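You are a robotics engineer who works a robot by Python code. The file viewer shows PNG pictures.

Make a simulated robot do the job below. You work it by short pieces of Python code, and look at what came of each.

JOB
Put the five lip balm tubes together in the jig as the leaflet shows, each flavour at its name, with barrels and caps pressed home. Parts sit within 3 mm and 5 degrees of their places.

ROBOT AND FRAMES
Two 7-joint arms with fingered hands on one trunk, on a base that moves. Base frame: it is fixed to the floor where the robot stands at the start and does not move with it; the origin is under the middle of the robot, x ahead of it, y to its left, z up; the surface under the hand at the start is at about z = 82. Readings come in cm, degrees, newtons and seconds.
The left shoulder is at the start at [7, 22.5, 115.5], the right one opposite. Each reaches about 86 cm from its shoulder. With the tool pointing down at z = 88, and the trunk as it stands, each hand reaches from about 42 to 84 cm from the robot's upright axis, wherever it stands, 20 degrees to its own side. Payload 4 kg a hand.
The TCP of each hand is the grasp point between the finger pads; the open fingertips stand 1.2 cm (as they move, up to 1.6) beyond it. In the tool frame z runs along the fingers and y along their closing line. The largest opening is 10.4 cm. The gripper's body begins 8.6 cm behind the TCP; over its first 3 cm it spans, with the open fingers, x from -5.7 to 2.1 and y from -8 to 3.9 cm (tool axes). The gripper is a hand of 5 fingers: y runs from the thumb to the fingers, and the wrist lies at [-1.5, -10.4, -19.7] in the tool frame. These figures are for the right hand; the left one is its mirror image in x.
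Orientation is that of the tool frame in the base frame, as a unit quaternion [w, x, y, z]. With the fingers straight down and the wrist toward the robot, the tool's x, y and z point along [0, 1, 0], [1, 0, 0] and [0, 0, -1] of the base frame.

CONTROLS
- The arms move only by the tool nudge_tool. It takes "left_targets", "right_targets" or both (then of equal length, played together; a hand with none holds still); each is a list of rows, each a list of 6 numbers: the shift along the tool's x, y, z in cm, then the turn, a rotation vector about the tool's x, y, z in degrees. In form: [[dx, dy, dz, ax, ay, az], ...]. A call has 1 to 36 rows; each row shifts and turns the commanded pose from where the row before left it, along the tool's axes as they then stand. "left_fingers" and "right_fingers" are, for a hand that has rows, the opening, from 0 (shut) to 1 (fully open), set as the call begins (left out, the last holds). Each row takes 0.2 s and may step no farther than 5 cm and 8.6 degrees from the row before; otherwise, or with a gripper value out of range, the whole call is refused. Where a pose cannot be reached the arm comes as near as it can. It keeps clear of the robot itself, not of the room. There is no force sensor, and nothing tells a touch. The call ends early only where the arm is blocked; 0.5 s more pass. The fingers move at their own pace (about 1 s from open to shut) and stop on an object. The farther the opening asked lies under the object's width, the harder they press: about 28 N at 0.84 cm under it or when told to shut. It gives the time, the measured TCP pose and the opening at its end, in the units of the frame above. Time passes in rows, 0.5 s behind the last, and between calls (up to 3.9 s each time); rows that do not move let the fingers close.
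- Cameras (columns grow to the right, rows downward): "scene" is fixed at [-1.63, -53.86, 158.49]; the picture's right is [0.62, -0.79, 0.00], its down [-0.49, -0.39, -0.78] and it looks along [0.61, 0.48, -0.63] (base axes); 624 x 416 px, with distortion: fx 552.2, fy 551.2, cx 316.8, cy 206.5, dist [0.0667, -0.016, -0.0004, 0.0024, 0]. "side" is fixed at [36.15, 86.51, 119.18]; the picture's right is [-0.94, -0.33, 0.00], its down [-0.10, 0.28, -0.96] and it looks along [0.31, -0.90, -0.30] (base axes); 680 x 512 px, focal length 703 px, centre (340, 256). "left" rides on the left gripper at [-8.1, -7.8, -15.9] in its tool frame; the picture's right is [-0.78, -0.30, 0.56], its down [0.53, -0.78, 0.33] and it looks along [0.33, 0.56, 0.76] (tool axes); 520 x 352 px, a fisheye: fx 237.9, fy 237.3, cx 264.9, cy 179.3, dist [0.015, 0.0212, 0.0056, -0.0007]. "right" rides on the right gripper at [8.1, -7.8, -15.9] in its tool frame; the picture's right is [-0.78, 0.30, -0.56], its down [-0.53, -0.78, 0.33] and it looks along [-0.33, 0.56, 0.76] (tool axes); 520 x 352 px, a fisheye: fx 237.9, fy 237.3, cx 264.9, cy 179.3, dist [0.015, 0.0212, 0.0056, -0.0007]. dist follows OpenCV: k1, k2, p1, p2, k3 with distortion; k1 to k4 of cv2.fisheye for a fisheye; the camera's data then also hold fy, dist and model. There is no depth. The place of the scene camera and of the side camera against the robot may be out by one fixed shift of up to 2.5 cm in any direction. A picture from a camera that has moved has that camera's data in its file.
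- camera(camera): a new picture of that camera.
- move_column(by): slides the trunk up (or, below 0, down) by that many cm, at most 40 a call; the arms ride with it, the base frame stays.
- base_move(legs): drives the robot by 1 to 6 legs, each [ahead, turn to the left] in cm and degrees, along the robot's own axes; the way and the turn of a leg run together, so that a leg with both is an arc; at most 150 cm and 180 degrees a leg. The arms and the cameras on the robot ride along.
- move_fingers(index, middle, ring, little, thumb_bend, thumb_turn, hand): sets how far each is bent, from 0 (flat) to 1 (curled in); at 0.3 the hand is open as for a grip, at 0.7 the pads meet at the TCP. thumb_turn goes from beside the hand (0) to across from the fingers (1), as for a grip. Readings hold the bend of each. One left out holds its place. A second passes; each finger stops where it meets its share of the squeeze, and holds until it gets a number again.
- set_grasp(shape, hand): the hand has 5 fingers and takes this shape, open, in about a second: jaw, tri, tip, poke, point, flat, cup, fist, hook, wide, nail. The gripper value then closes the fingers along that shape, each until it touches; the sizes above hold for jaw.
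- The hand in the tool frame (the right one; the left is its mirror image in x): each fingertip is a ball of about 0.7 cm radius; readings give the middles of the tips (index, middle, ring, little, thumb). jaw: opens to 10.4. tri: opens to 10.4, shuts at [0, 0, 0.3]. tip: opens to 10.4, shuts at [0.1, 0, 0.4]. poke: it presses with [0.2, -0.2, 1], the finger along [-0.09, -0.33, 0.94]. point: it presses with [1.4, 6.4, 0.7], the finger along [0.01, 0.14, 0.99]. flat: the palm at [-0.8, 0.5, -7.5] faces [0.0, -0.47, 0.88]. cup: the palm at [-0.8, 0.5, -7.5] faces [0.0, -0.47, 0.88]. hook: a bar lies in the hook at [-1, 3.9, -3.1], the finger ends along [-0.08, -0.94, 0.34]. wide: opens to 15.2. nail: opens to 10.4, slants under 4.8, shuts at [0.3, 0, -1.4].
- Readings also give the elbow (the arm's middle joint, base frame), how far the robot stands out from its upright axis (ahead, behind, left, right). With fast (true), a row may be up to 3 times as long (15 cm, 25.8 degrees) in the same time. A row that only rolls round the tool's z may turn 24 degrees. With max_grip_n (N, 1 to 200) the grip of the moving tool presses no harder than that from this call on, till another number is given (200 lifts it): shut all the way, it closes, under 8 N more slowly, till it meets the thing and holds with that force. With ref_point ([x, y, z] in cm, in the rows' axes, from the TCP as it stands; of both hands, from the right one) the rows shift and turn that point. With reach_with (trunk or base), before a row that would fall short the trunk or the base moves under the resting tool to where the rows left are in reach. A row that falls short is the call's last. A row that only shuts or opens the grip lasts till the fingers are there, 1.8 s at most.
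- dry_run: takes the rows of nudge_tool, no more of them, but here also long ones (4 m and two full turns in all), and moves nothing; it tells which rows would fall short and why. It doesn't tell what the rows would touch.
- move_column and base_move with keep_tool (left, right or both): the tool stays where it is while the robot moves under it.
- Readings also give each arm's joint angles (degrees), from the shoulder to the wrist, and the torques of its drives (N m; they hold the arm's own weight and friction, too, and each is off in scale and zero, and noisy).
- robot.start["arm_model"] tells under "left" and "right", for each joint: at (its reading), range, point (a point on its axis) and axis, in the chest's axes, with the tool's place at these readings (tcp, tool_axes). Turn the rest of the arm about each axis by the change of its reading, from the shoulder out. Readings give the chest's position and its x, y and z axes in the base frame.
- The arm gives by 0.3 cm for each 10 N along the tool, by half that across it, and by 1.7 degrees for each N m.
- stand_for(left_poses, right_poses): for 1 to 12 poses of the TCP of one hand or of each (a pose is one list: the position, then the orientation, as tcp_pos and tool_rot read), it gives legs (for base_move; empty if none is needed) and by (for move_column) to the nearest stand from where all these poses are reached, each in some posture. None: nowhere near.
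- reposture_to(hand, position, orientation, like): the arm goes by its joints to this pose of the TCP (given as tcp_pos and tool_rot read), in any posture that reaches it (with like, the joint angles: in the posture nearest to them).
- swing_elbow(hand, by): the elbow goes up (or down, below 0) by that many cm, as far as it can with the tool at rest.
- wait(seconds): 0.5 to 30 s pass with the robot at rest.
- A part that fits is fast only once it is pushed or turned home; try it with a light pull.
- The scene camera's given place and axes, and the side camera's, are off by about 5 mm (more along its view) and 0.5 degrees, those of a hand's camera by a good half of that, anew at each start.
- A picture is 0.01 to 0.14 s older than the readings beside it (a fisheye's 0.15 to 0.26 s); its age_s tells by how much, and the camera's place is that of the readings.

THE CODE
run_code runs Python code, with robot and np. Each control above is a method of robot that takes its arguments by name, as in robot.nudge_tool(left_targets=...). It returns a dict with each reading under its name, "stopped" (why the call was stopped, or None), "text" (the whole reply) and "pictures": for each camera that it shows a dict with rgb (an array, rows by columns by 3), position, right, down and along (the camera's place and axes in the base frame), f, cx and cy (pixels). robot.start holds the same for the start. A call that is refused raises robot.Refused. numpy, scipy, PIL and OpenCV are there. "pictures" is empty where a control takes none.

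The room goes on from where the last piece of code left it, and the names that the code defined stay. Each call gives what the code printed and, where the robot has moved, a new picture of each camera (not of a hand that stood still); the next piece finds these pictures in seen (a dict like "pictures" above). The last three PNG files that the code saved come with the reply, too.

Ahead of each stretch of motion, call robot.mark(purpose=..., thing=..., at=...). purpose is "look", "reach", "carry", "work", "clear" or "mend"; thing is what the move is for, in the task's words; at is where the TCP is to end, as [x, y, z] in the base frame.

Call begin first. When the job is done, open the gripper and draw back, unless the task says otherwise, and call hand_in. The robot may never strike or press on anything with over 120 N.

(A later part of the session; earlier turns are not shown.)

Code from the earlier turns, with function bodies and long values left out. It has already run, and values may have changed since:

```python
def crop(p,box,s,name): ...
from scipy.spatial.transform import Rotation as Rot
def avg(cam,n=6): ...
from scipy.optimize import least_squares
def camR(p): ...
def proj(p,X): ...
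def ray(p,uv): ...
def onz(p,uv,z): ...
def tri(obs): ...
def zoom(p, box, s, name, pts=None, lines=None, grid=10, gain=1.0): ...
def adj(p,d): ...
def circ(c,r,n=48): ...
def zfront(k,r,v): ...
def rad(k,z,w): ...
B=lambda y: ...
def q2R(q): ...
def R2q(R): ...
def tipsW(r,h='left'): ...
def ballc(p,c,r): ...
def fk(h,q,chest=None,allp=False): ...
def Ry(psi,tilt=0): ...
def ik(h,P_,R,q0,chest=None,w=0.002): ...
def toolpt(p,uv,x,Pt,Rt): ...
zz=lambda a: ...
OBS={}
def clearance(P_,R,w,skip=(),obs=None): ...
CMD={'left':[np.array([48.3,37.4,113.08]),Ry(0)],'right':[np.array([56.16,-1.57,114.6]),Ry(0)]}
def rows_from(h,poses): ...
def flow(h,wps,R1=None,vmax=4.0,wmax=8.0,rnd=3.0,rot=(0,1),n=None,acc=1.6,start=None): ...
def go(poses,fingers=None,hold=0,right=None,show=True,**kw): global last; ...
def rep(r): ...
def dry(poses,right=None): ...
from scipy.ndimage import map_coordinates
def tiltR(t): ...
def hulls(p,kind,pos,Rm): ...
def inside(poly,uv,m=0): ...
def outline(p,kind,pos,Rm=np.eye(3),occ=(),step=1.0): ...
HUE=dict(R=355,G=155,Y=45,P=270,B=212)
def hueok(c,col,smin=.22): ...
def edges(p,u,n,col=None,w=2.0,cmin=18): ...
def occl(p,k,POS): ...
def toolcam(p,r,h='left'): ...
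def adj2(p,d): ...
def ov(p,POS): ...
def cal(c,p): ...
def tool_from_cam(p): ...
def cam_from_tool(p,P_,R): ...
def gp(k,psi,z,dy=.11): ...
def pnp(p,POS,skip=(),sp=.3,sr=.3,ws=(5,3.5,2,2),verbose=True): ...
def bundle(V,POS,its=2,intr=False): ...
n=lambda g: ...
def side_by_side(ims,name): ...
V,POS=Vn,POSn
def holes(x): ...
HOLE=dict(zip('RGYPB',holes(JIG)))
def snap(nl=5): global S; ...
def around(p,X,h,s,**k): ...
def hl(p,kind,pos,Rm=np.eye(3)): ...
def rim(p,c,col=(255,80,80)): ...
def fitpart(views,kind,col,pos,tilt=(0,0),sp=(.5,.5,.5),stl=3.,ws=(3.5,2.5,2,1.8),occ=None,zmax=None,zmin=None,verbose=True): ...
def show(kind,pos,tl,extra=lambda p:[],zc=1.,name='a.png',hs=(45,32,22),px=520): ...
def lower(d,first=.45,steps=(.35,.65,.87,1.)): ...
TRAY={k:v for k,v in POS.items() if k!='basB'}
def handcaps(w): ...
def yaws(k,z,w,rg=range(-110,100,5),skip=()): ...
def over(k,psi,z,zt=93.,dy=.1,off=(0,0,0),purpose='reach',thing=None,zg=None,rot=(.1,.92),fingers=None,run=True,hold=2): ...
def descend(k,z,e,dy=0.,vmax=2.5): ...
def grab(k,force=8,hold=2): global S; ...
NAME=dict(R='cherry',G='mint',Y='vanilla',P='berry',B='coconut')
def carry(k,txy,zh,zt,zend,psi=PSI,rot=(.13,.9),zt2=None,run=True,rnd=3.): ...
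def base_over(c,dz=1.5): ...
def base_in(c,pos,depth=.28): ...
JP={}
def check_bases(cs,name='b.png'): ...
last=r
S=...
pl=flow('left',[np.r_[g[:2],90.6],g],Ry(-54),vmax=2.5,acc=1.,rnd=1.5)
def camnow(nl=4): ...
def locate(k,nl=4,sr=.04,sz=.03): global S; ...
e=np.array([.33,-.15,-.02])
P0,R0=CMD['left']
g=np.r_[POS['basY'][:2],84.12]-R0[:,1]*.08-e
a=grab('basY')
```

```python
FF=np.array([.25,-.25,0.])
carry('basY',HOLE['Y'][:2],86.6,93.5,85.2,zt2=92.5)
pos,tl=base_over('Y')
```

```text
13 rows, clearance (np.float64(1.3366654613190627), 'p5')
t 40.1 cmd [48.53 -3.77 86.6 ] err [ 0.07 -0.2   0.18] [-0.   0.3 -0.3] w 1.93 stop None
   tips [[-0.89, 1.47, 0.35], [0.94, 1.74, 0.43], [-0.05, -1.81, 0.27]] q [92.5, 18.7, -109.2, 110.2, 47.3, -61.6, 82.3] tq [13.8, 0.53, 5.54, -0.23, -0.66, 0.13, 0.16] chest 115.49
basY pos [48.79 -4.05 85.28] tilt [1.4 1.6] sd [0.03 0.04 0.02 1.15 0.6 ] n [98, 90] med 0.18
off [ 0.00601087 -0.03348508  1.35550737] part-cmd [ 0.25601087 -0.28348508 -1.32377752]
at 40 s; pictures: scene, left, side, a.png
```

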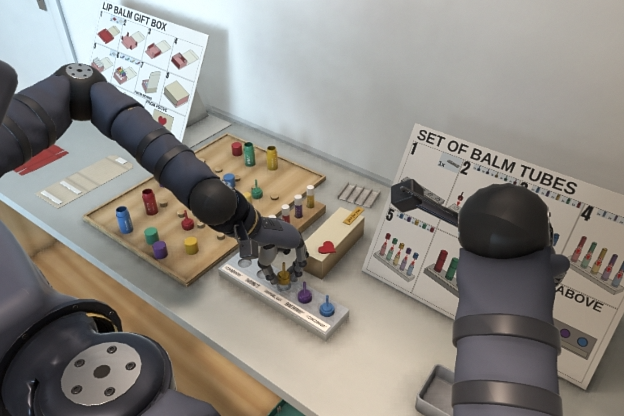

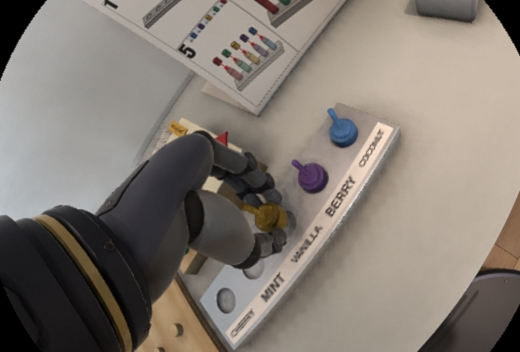

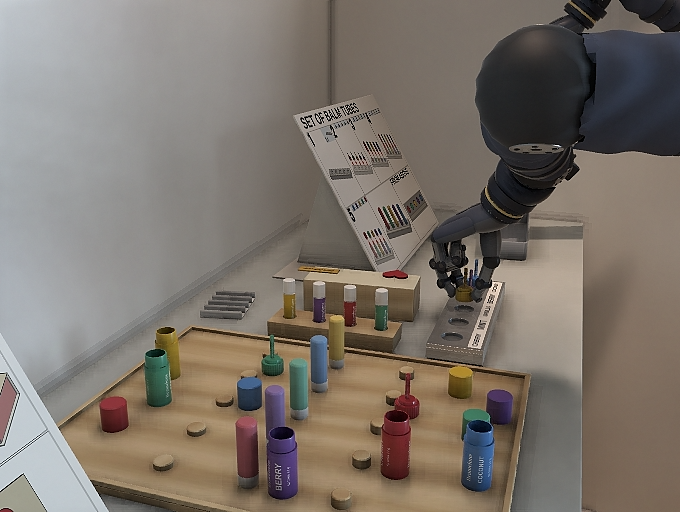

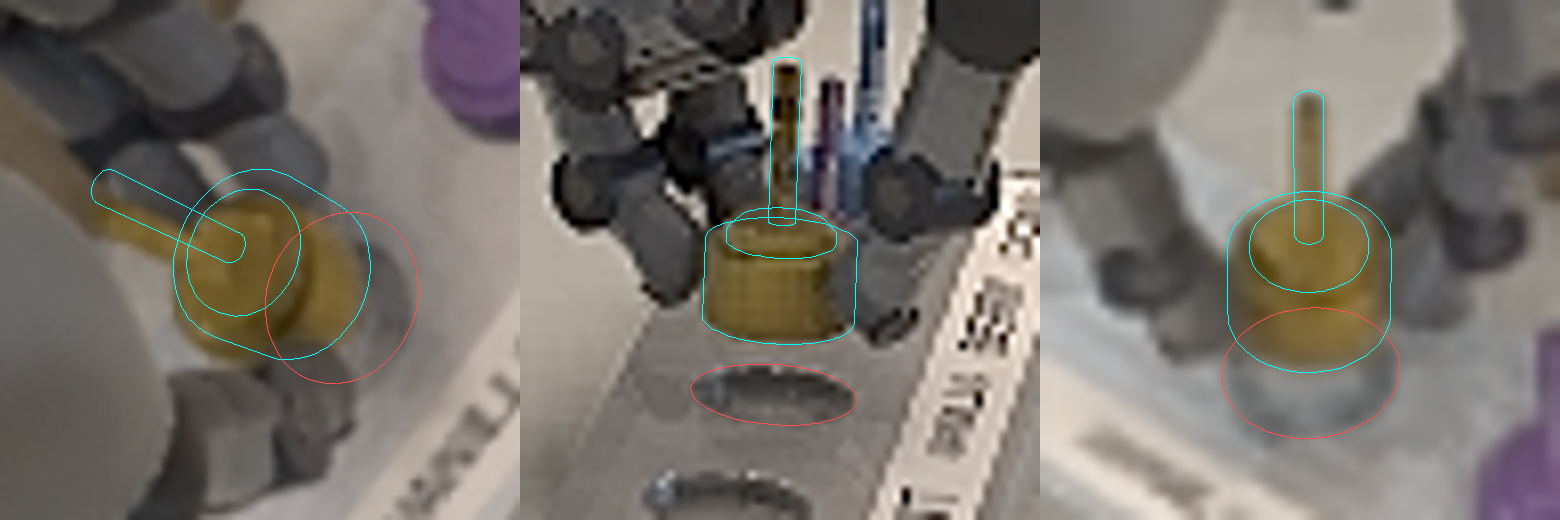

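```python
def base_in(c,pos,tl,depth=.22):
    d=HOLE[c]-[0,0,depth]-pos
    go(lower(d,first=.35),hold=1)
    snap(1);p2,tl=fitpart([S['side'],S['scene']],'bas',c,pos+d,tl,zmin=.4,ws=(2.2,2,1.8),stl=1.,sp=(.2,.2,.2));o=p2-HOLE[c];print('off',o)
    if np.hypot(*o[:2])>.14 or o[2]>-.02:
        show('bas',p2,tl,lambda p:rim(p,c));print('NOT RELEASED');return p2
    robot.mark(purpose='clear',thing=NAME[c]+' twist base',at=[float(v) for v in np.round(np.r_[HOLE[c][:2],90],1)])
    P0,R0=CMD['left'];go([(P0+[0,0,.1],R0)],fingers=.34,hold=1)
    snap(1);p2,tl=fitpart([S['side'],S['scene']],'bas',c,HOLE[c]-[0,0,.5],zmin=.55,ws=(2.2,2,1.8),stl=1.,sp=(.2,.2,.2));print('off',p2-HOLE[c])
    show('bas',p2,tl,lambda p:rim(p,c));OBS['j'+c]=[(*HOLE[c][:2],1.3,85.2),(*HOLE[c][:2],.25,88)];return p2
pos=base_in('Y',pos,tl,.2)
```

```text
t 41.3 cmd [48.53 -3.74 85.04] err [ 0.04 -0.21  0.16] [-0.2 -0.1  0.2] w 1.93 stop None
   tips [[-0.89, 1.47, 0.35], [0.94, 1.74, 0.43], [-0.05, -1.81, 0.27]] q [90.6, 18.6, -109.9, 109.8, 44.3, -61.5, 83.6] tq [12.93, 0.36, 4.76, -0.4, -0.43, 0.19, 0.03] chest 115.5
basY pos [48.78 -3.98 83.83] tilt [1.4 1. ] sd [0.04 0.05 0.07 1.15 0.68] n [64, 57] med 0.22
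off [-0.00594524  0.03942144 -0.08721192]
t 43.0 cmd [48.53 -3.74 85.14] err [ 0.11 -0.07  0.05] [-0.1 -0.1  0.2] w 3.83 stop None
   tips [[-0.8, 2.74, 0.41], [0.91, 2.36, 0.27], [-0.01, -2.43, 0.31]] q [90.6, 18.7, -109.9, 110.0, 44.4, -61.6, 83.6] tq [14.09, -0.48, 5.67, -0.53, -0.61, 0.07, 0.1] chest 115.49
basY pos [48.85 -4.03 83.49] tilt [-4.8 -0.6] sd [0.03 0.06 0.04 1.54 0.59] n [75, 39] med 0.19
off [ 0.06757301 -0.00899072 -0.43377476]
at 43 s; pictures: scene, left, side, a.png
```

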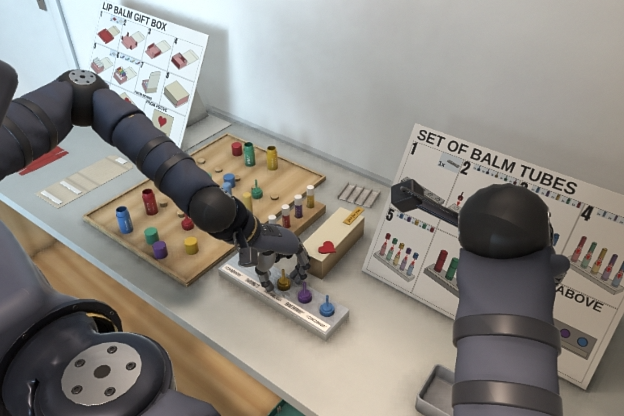

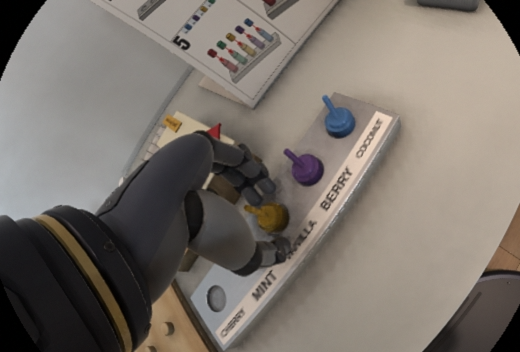

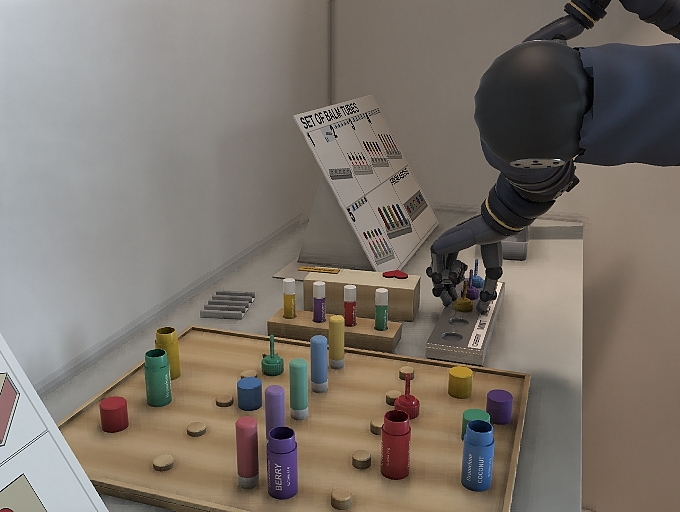

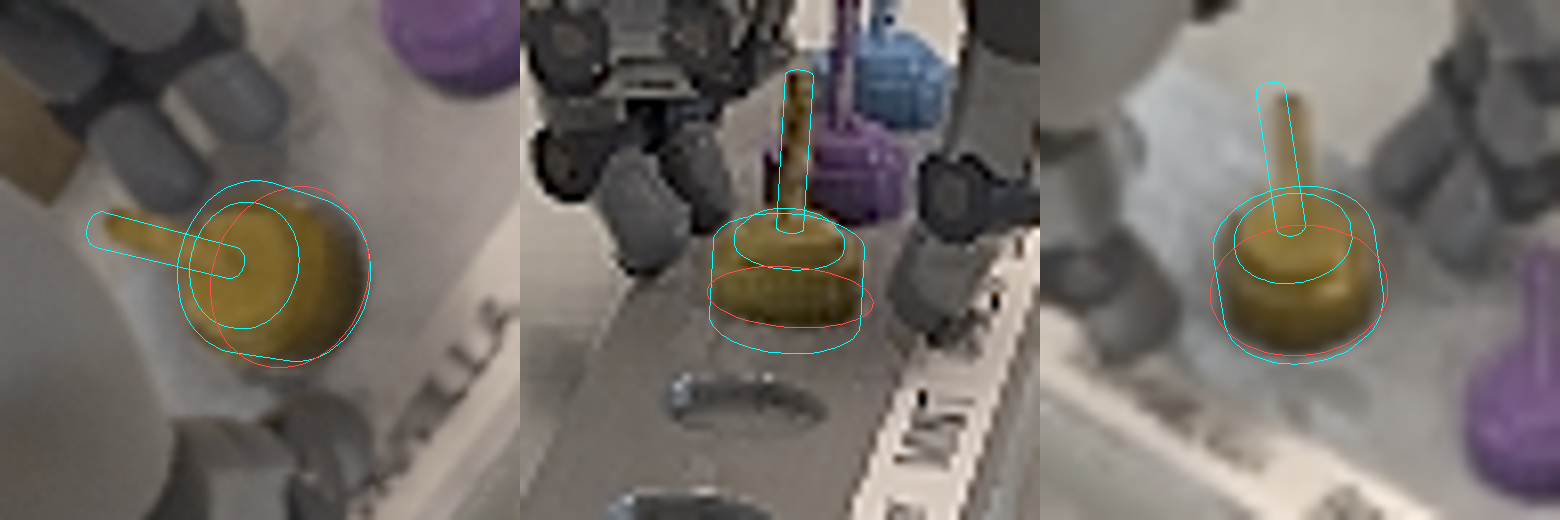

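```python
r=over('basG',-12,91.0,zg=84.1,dy=0,thing='mint twist base',off=(-.15,.2,0));e=locate('basG');check_bases('BPY')
```

```text
11 rows, clearance (np.float64(2.7490471794508977), 'w4')
t 45.8 cmd [66.78 20.17 91.  ] err [0.06 0.02 0.08] [-0.1  0.2  0.1] w 3.57 stop None
   tips [[-0.77, 2.48, 0.43], [0.91, 2.35, 0.39], [0.04, -2.62, 0.34]] q [96.3, 40.5, -108.5, 84.1, 71.7, -45.9, 42.6] tq [16.1, -0.31, 5.84, -1.48, -0.37, 0.49, 0.16] chest 115.72
pnp n 268 med 0.135 d [-0.02 -0.05 -0.02 -0.01 -0.02  0.19 -0.1 ]
tool-cmd [ 0.18 -0.08 -0.03] [-0.08  0.07  0.23] tool-reading [ 0.12 -0.1  -0.11] part in tool [-0.11 -0.    8.37]
basB pos [ 48.86 -14.1   83.37] tilt [0.3 0. ] sd [0.04 0.05 0.04 0.89 0.69] n [65, 56] med 0.14
  off [-0.07 -0.09 -0.55]
basP pos [48.83 -9.05 83.38] tilt [-0.2  0.4] sd [0.03 0.04 0.04 1.21 0.64] n [56, 55] med 0.16
  off [-0.03 -0.03 -0.54]
basY pos [48.84 -4.03 83.4 ] tilt [0.9 0.1] sd [0.03 0.05 0.04 1.29 0.58] n [81, 54] med 0.2
  off [ 0.06 -0.01 -0.52]
at 46 s; pictures: scene, left, side, a.png, b.png
```

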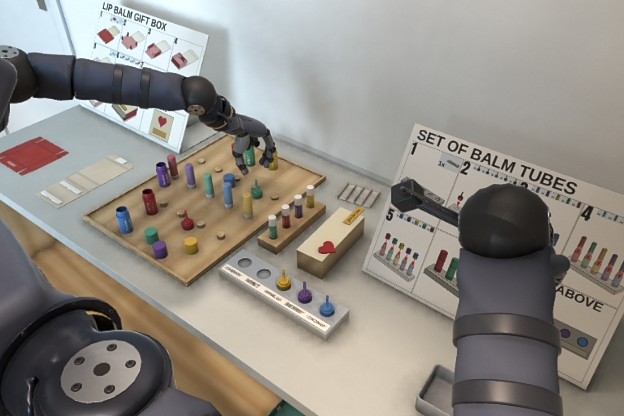

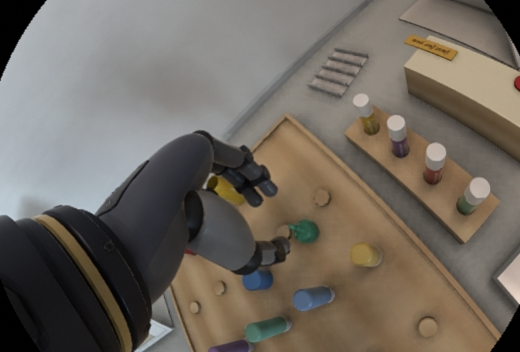

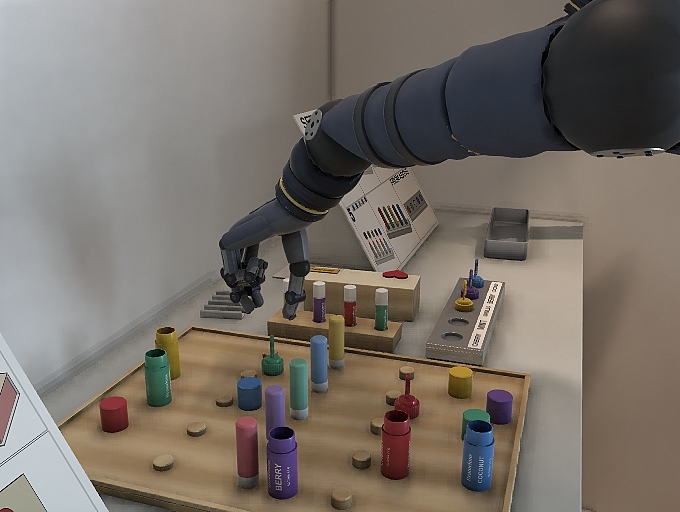

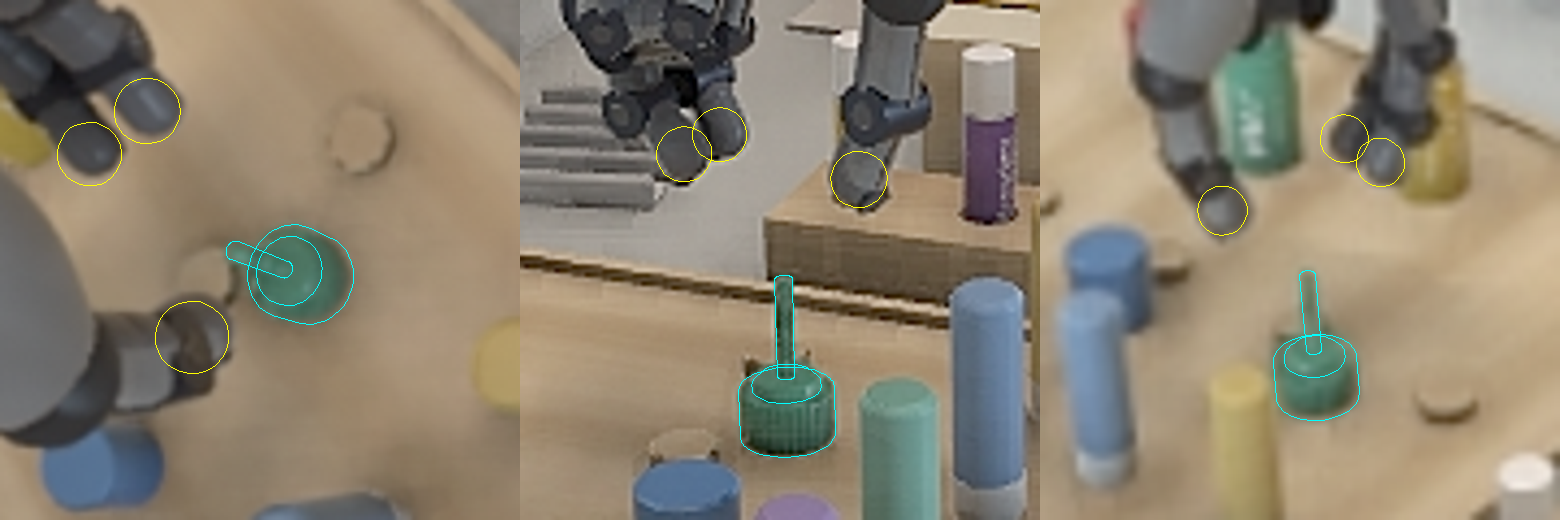

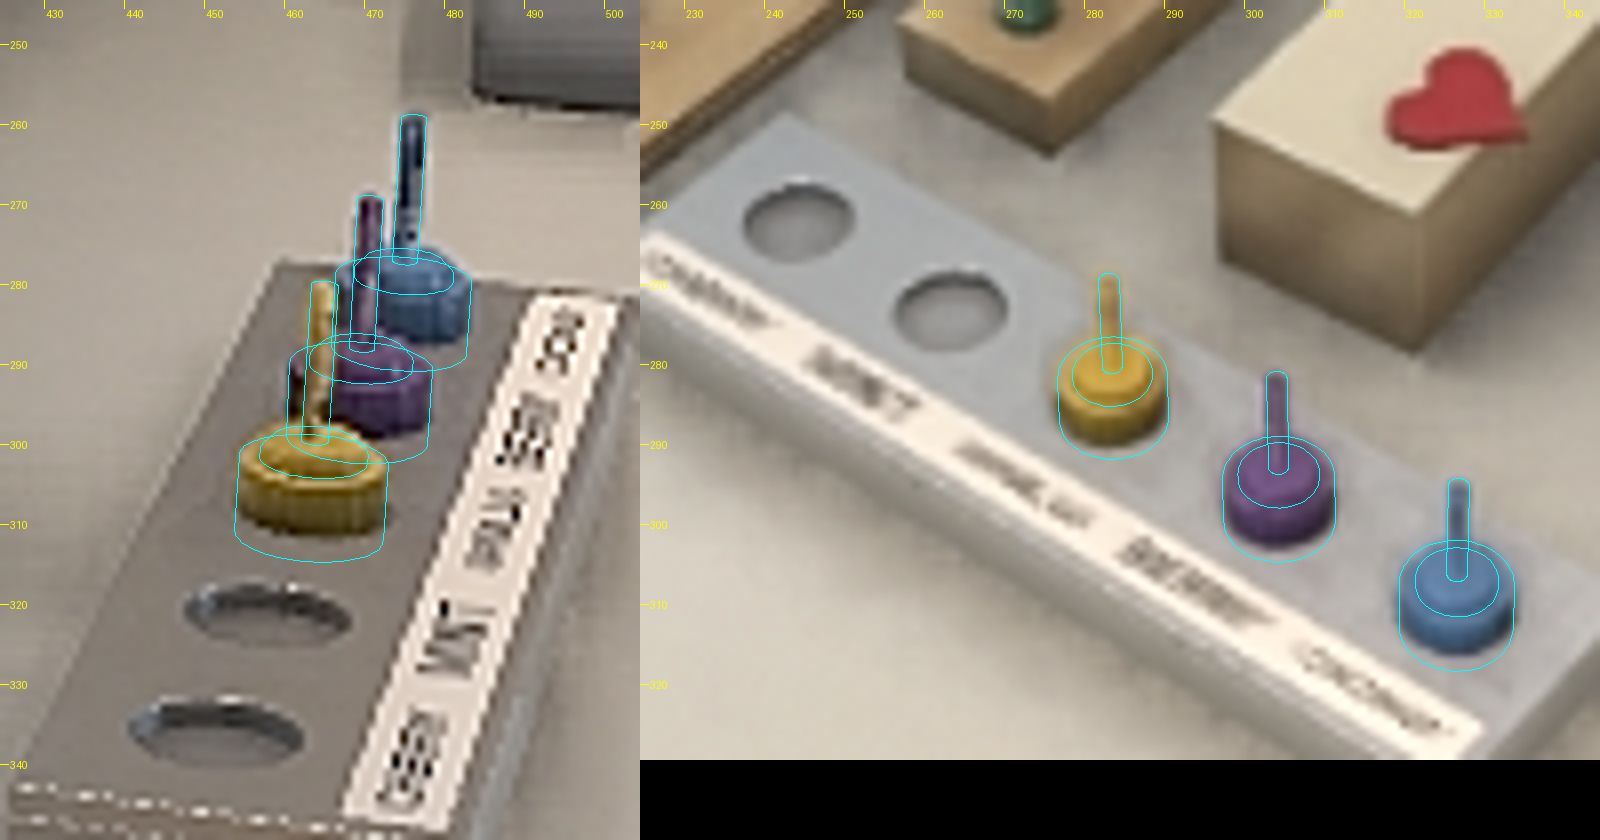

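```python
TOPZ=dict(bas=1.5,bar=5.0,bal=6.1,cap=2.6)
def still_there(k,e):
    p=cam_from_tool(avg('left',2),CMD['left'][0]+e,CMD['left'][1]);X=POS[k]+[0,0,TOPZ[k[:3]]]
    pts=proj(p,np.r_[circ(X,.55,12),[X]]);c=np.stack([map_coordinates(p['f32'][...,j],[pts[:,1],pts[:,0]],order=1) for j in range(3)],-1)
    f=hueok(c,k[-1],.15).mean();print('colour share',round(f,2));return f>.6
def grab(k,e,force=8,hold=2):
    global S
    if not still_there(k,e):
        locate(k);raise RuntimeError('part not where expected')
    r=go([],fingers=0,hold=hold,max_grip_n=force)
    TRAY.pop(k,None);OBS.pop(k,None)
    S={'left':pnp(camnow(3),TRAY,sp=np.array([.3,.3,.03]),sr=.04),'side':cal('side',avg('side',1)),'scene':cal('scene',avg('scene',1))}
    a,b=tool_from_cam(S['left']);print('tool-cmd',np.round(a-CMD['left'][0],2),'part in tool',np.round((POS[k]-a)@b,2))
    show(k[:3],POS[k],(0,0),zc=dict(bas=1.5,bar=3,bal=3,cap=1.3)[k[:3]],hs=(50,50,28))
    return a
descend('basG',84.14,e);a=grab('basG',e)
```

```text
t 47.3 cmd [66.74 20.06 84.17] err [ 0.23 -0.06  0.18] [-0.1  0.2  0.1] w 3.57 stop None
   tips [[-0.77, 2.48, 0.43], [0.91, 2.35, 0.39], [0.04, -2.62, 0.34]] q [90.3, 38.5, -111.2, 81.0, 65.8, -39.6, 47.0] tq [15.83, -0.83, 5.94, -1.55, -0.18, 0.51, 0.06] chest 115.47
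colour share 1.0
t 48.6 cmd [66.74 20.06 84.17] err [ 0.2  -0.02  0.25] [-0.1  0.2  0.1] w 1.97 stop None
   tips [[-0.94, 1.55, 0.43], [0.9, 1.61, 0.34], [-0.06, -1.92, 0.3]] q [90.3, 38.4, -111.2, 80.9, 65.9, -39.6, 46.8] tq [16.04, 0.08, 5.49, -1.12, -0.3, 0.52, 0.14] chest 115.47
pnp n 210 med 0.113 d [ 0.02 -0.01 -0.2   0.03 -0.02  0.35 -0.14]
tool-cmd [ 0.33 -0.04 -0.04] part in tool [-0.07 -0.14  1.53]
at 49 s; pictures: scene, left, side, a.png
```

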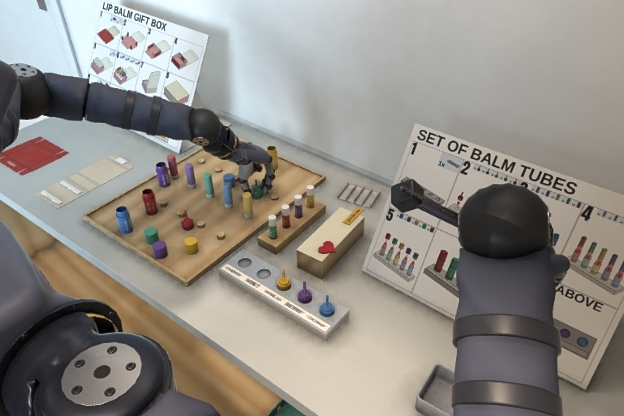

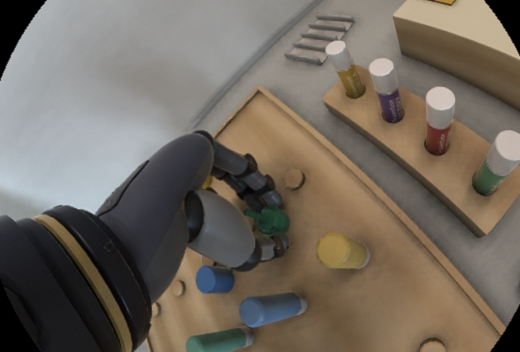

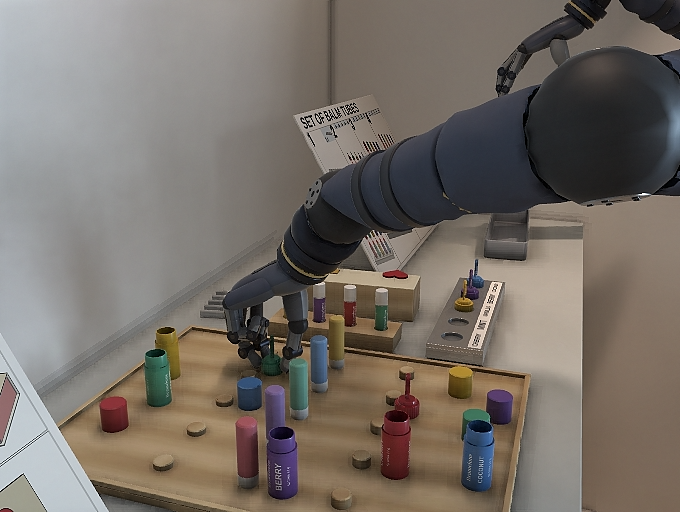

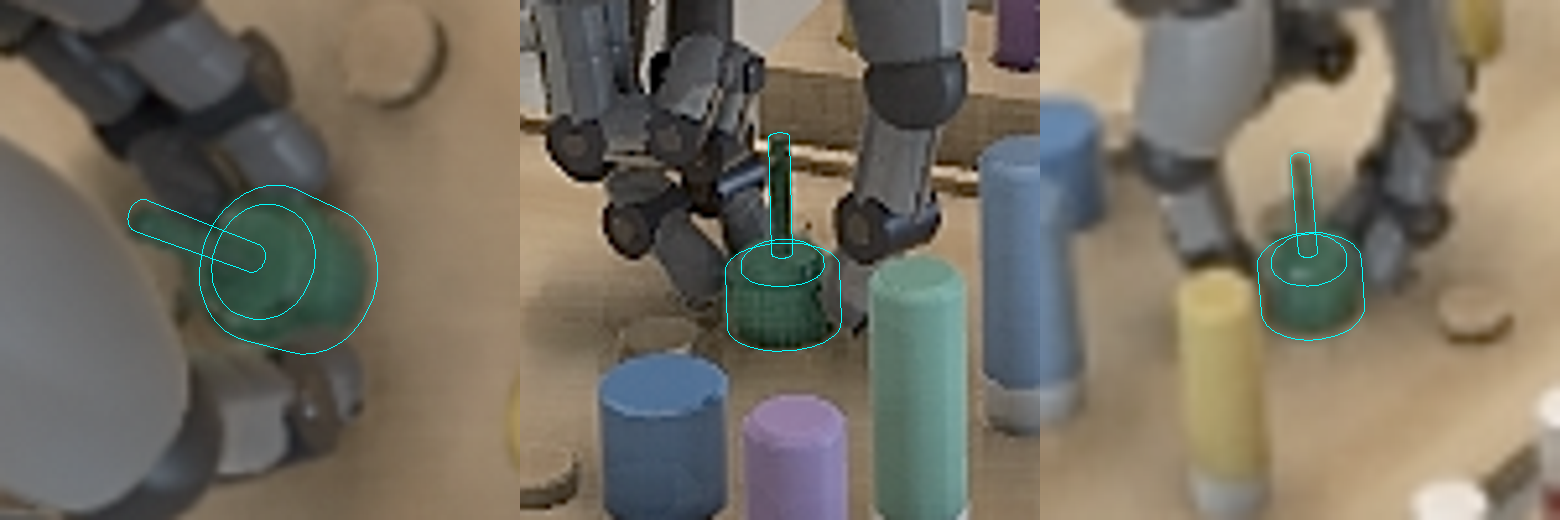

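```python
carry('basG',HOLE['G'][:2],86.6,93.8,85.2,zt2=93)
pos,tl=base_over('G')
```

```text
12 rows, clearance (np.float64(1.4650962215624361), 'p4')
t 51.6 cmd [48.45  1.23 86.6 ] err [-0.02  0.02 -0.02] [ 0.  0. -0.] w 2.11 stop None
   tips [[-0.87, 1.47, 0.29], [0.95, 1.52, 0.28], [-0.06, -1.92, 0.3]] q [92.3, 28.2, -110.0, 116.3, 44.8, -60.1, 80.0] tq [13.6, 0.29, 5.68, -0.07, -0.59, 0.09, 0.07] chest 115.56
basG pos [48.45  1.05 85.06] tilt [-6.1  0. ] sd [0.03 0.06 0.03 1.81 0.55] n [84, 68] med 0.24
off [-0.25902637  0.07234361  1.14051579] part-cmd [-0.00902637 -0.17765639 -1.5387691 ]
at 52 s; pictures: scene, left, side, a.png
```

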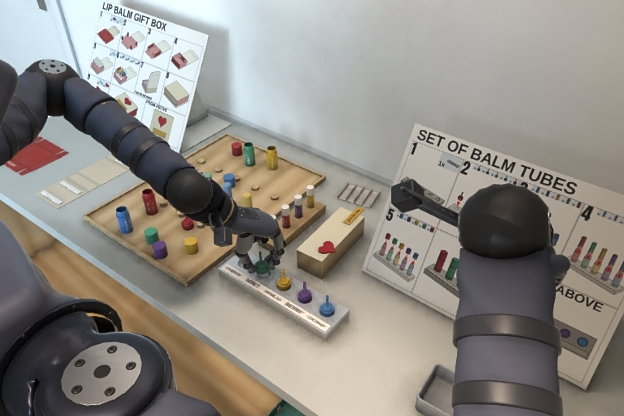

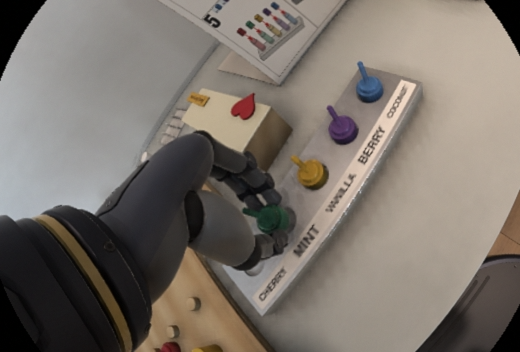

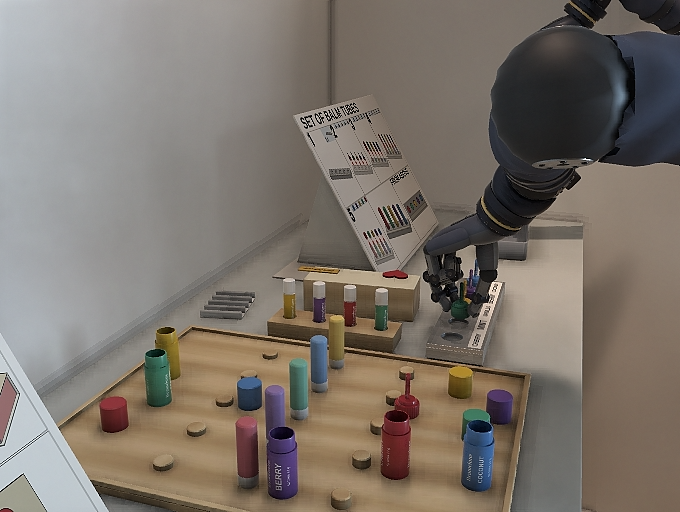

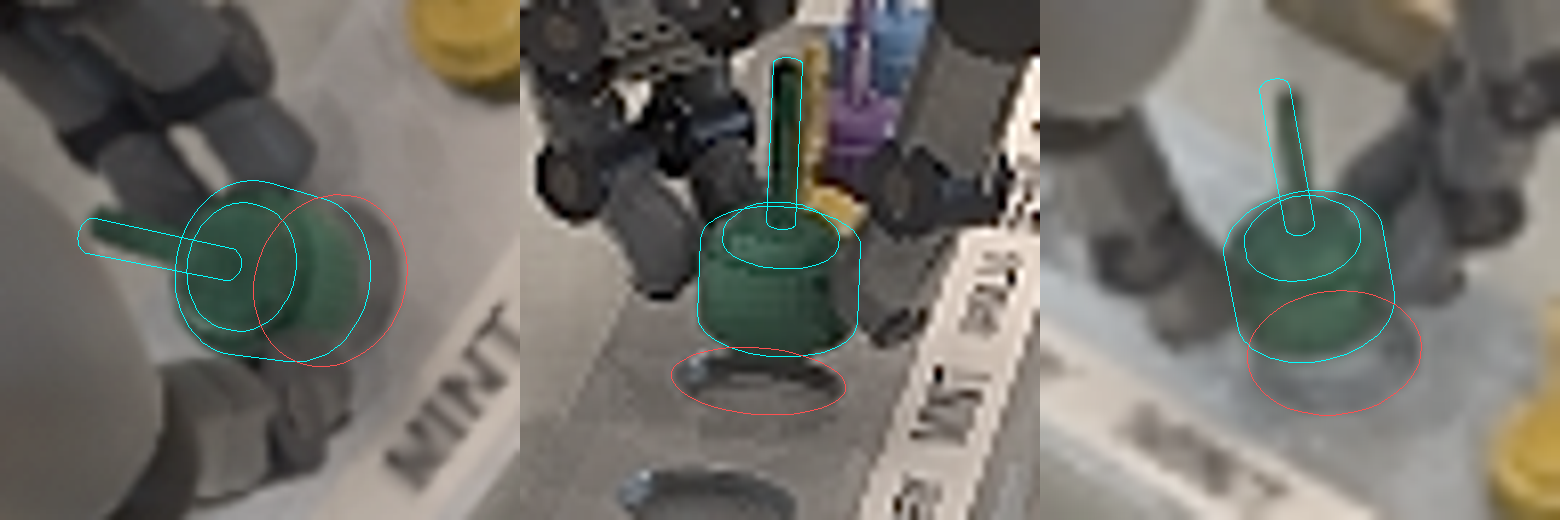

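```python
def colourness(c,col):
    c=np.asarray(c,float);a=c[...,0]-(c[...,1]+c[...,2])/2;b=(c[...,1]-c[...,2])*.866;h=np.radians(HUE[col])
    par=a*np.cos(h)+b*np.sin(h);per=-a*np.sin(h)+b*np.cos(h)
    return (par-1.0*np.abs(per))/(c.mean(-1)+25)
def sample(p,X):return np.stack([map_coordinates(p['f32'][...,j],[X[...,1],X[...,0]],order=1,mode='nearest') for j in range(3)],-1)
def ridge(p,pos,Rm,col,z0=2.6,z1=4.3):
    L=np.c_[np.zeros((14,2)),np.linspace(z0,z1,14)];u=proj(p,L@Rm.T+pos);t=u[-1]-u[0];t/=np.linalg.norm(t);n=np.array([t[1],-t[0]])
    hw=np.linalg.norm(proj(p,pos+p['R'][0]*.23)[0]-proj(p,pos)[0])+2.2;s=np.linspace(-hw,hw,25)
    v=colourness(sample(p,u[:,None]+n*s[None,:,None]),col);v=v-np.maximum(v[:,:2].mean(1),v[:,-2:].mean(1))[:,None];m=v.max(1)
    v=np.maximum(v-.4*m[:,None],0);off=(v*s).sum(1)/(v.sum(1)+1e-9);ok=m>.06
    return L[ok],(u+n*off[:,None])[ok],np.tile(n,(ok.sum(),1))
def fitpart(views,kind,col,pos,tilt=(0,0),sp=(.5,.5,.5),stl=3.,ws=(3.5,2.5,2,1.8),occ=None,zmax=None,zmin=None,verbose=True):
    x0=np.r_[pos,tilt];x=x0.copy()
    for w in ws:
        D=[]
        for p in views:
            L,u,n=outline(p,kind,x[:3],tiltR(x[3:]),occ=occ(p) if occ else (),step=.7)
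            thin=np.hypot(L[:,0],L[:,1])<.5
            off,ok=edges(p,u,n,col,w=w,cmin=14)
            if thin.any():
                tip=thin&(L[:,2]>4.5);o2,k2=edges(p,u,n,None,w=min(w,1.6),cmin=25);ax=proj(p,x[:3]+[0,0,1])[0]-proj(p,x[:3])[0];ax/=np.linalg.norm(ax)
                off=np.where(thin,o2,off);ok=np.where(thin,tip&k2&(w<=2)&(n@ax>.7),ok)
                D.append((p,*ridge(p,x[:3],tiltR(x[3:]),col),0.))
            if zmax is not None:ok&=L[:,2]<=zmax
            if zmin is not None:ok&=L[:,2]>=zmin
            D.append((p,L[ok],(u+n*off[:,None])[ok],n[ok],.12))
        f=lambda y:np.concatenate([(((proj(p,L@tiltR(y[3:]).T+y[:3])-u)*n).sum(1)-dl)/.3 for p,L,u,n,dl in D if len(L)]+[(y[:3]-x0[:3])/np.array(sp),(y[3:]-x0[3:])/stl])
        s=least_squares(f,x,loss='cauchy');x=s.x
    sd=np.sqrt(np.diag(np.linalg.inv(s.jac.T@s.jac)))*2
    if verbose:print(kind+col,'pos',np.round(x[:3],2),'tilt',np.round(x[3:],1),'sd',np.round(sd,2),'n',[len(d[1]) for d in D],'med',round(np.median(np.abs(s.fun))*.3,2))
    fitpart.D=D
    return x[:3],x[3:]
def pnp2(p,items,sp=(.3,.3,.05),sr=.05,ws=(5,3.5,2.5,2,2)):
    # items: (kind,col,pos,tilt,zmin,zmax)
    p0=p;d=np.zeros(6)
    for w in ws:
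        p=adj2(p0,d);W=[];U=[];N=[]
        for kind,col,pos,tl,z0,z1 in items:
            Rm=tiltR(tl);L,u,n=outline(p,kind,pos,Rm,step=1.);off,ok=edges(p,u,n,col,w=w);ok&=(np.hypot(L[:,0],L[:,1])>.5)&(L[:,2]>=z0)&(L[:,2]<=z1)
            W.append(L[ok]@Rm.T+pos);U.append((u+n*off[:,None])[ok]);N.append(n[ok])
        W,U,N=map(np.concatenate,(W,U,N))
        f=lambda x:np.r_[(((proj(adj2(p0,x),W)-U)*N).sum(1)-.15)/.3,x[:3]/np.array(sp),x[3:6]/sr]
        s=least_squares(f,d,loss='cauchy');d=s.x
    print('pnp n',len(W),'med',round(np.median(np.abs(s.fun))*.3,3),'d',np.round(d,2))
    return adj2(p0,d)
def base_over(c,dz=1.5):
    snap(1);b=CMD['left'][0]+FF-[0,0,dz]
    S['left']=pnp2(camnow(4),[('bas',j,JP[j],(0,0),.6,9) for j in JP])
    pos,tl=fitpart([S['side'],S['scene']],'bas',c,b)
    pos,tl=fitpart([S['side'],S['scene'],S['left']],'bas',c,pos,tl);print('off',pos-HOLE[c],'part-cmd',pos-CMD['left'][0])
    show('bas',pos,tl,lambda p:rim(p,c));return pos,tl
pos,tl=base_over('G')
```

```text
pnp n 135 med 0.108 d [-0.07 -0.07 -0.02  0.02  0.   -0.03]
basG pos [48.45  1.06 85.03] tilt [-4.8  0.9] sd [0.03 0.05 0.03 1.65 0.66] n [14, 41, 8, 55] med 0.21
basG pos [48.46  1.08 84.93] tilt [-1.1  0.5] sd [0.03 0.02 0.03 0.49 0.71] n [14, 38, 9, 56, 13, 69] med 0.28
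off [-0.24003273  0.10816917  1.0142274 ] part-cmd [ 0.00996727 -0.14183083 -1.66505748]
at 52 s; pictures: a.png
```

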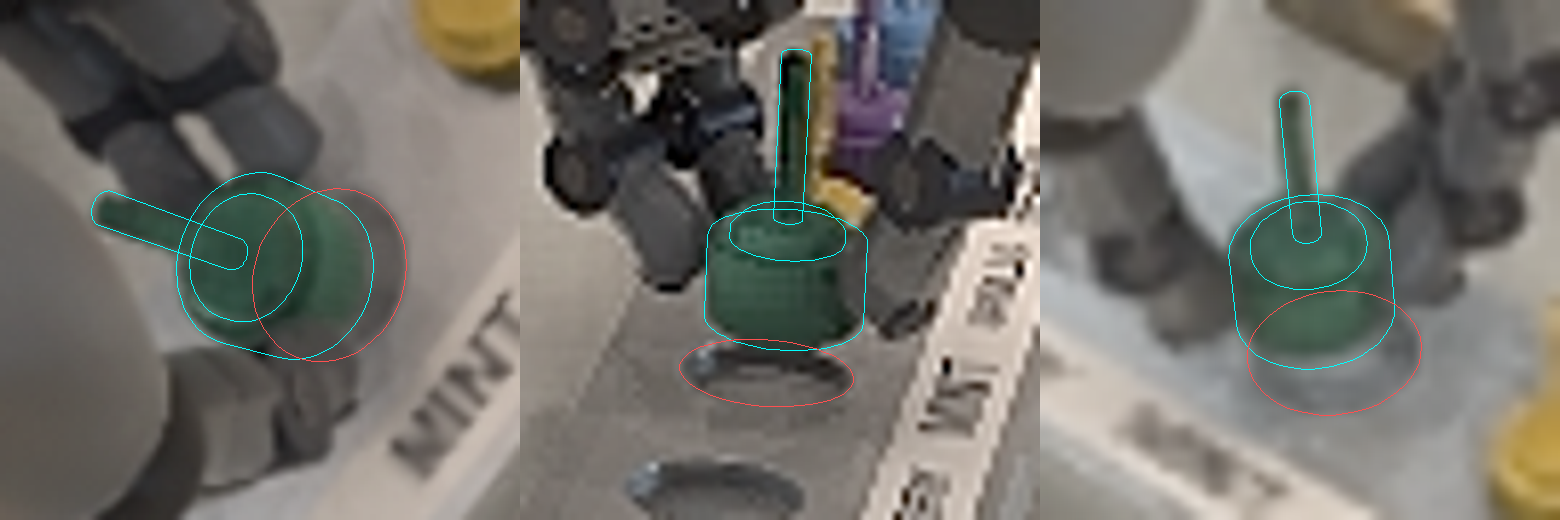

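```python
pos[2]=85.03
pos=base_in('G',pos,tl,.25)
```

```text
t 53.0 cmd [48.7   1.12 85.24] err [-0.05 -0.17 -0.01] [ 0.  0. -0.] w 2.08 stop None
   tips [[-0.82, 1.5, 0.34], [0.87, 1.6, 0.27], [-0.02, -1.83, 0.16]] q [91.0, 27.3, -110.9, 114.8, 43.1, -59.2, 80.6] tq [12.4, 0.41, 4.59, 0.09, -0.45, -0.12, 0.12] chest 115.42
basG pos [48.73  0.91 83.58] tilt [-1.3  0.3] sd [0.07 0.07 0.05 1.29 1.14] n [12, 9, 13, 28] med 0.15
off [ 0.02644134 -0.06677276 -0.34178138]
t 54.7 cmd [48.7   1.12 85.34] err [ 0.02 -0.07 -0.1 ] [-0.1  0.1 -0. ] w 3.21 stop None
   tips [[-0.91, 2.17, 0.24], [1.04, 2.05, 0.34], [-0.1, -1.9, 0.21]] q [91.0, 27.4, -110.9, 114.8, 43.2, -59.2, 80.5] tq [13.7, -0.03, 5.55, -0.49, -0.91, 0.07, 0.17] chest 115.42
basG pos [48.79  0.9  83.45] tilt [-0.2  0.9] sd [0.04 0.06 0.05 1.42 0.91] n [14, 20, 12, 26] med 0.16
off [ 0.08997029 -0.07711187 -0.47174471]
at 55 s; pictures: scene, left, side, a.png
```

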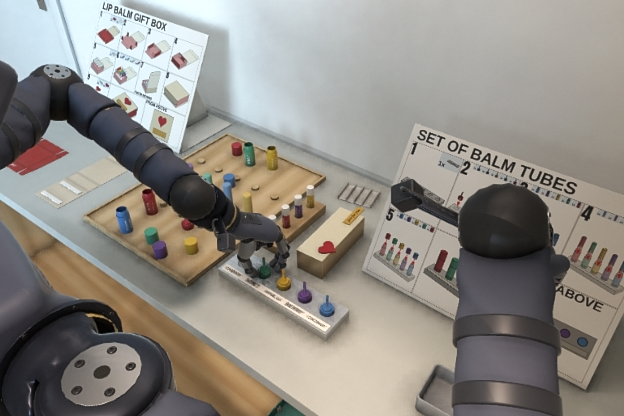

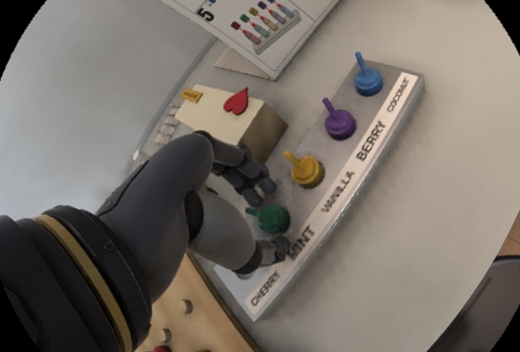

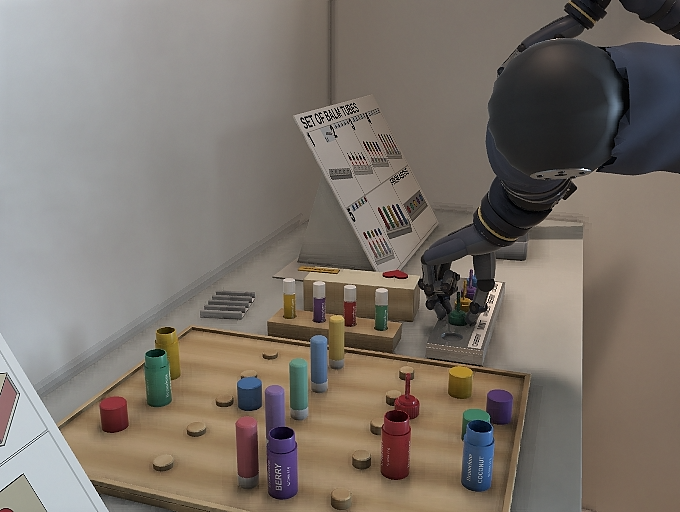

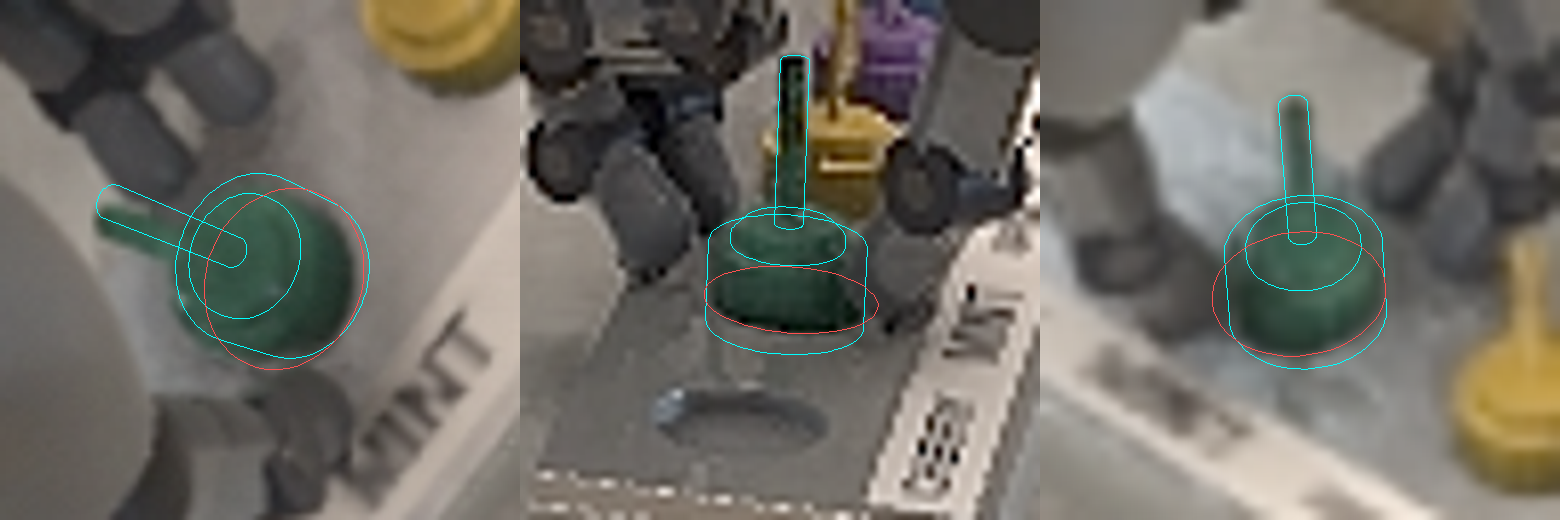

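```python
r=over('basR',25,90.6,zt=92.5,zg=84.1,dy=0,thing='cherry twist base',off=(-.05,.05,0));e=locate('basR');check_bases('BPYG')
```

```text
10 rows, clearance (np.float64(3.680222474956617), 'jG')
t 57.2 cmd [49.8  24.08 90.6 ] err [ 0.13  0.04 -0.1 ] [ 0.1  0.4 -0.1] w 3.63 stop None
   tips [[-0.9, 2.41, 0.37], [0.85, 2.52, 0.4], [-0.05, -2.56, 0.31]] q [99.3, 54.8, -111.6, 124.6, 49.2, -81.0, 102.0] tq [11.59, -1.42, 5.08, -0.29, -0.62, -0.32, 0.17] chest 115.67
pnp n 619 med 0.133 d [-0.07  0.03  0.02  0.1   0.2   0.07 -0.13]
tool-cmd [ 0.14  0.02 -0.17] [0.15 0.37 0.03] tool-reading [ 0.01 -0.02 -0.07] part in tool [-0.06 -0.07  7.83]
basB pos [ 48.86 -14.11  83.38] tilt [-0.4  0. ] sd [0.04 0.05 0.04 1.03 0.76] n [14, 20, 14, 37] med 0.11
  off [-0.07 -0.1  -0.54]
basP pos [48.84 -9.04 83.39] tilt [-0.4 -0.5] sd [0.04 0.05 0.04 1.06 0.78] n [14, 18, 14, 34] med 0.12
  off [-0.01 -0.03 -0.53]
basY pos [48.83 -4.03 83.4 ] tilt [-0.1  0.7] sd [0.04 0.05 0.04 1.03 0.83] n [14, 19, 14, 33] med 0.13
  off [ 0.05 -0.01 -0.52]
basG pos [48.74  0.9  83.39] tilt [-0.5 -0.4] sd [0.04 0.05 0.05 1.19 0.83] n [13, 19, 14, 31] med 0.1
  off [ 0.03 -0.08 -0.53]
at 57 s; pictures: scene, left, side, a.png, b.png
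```

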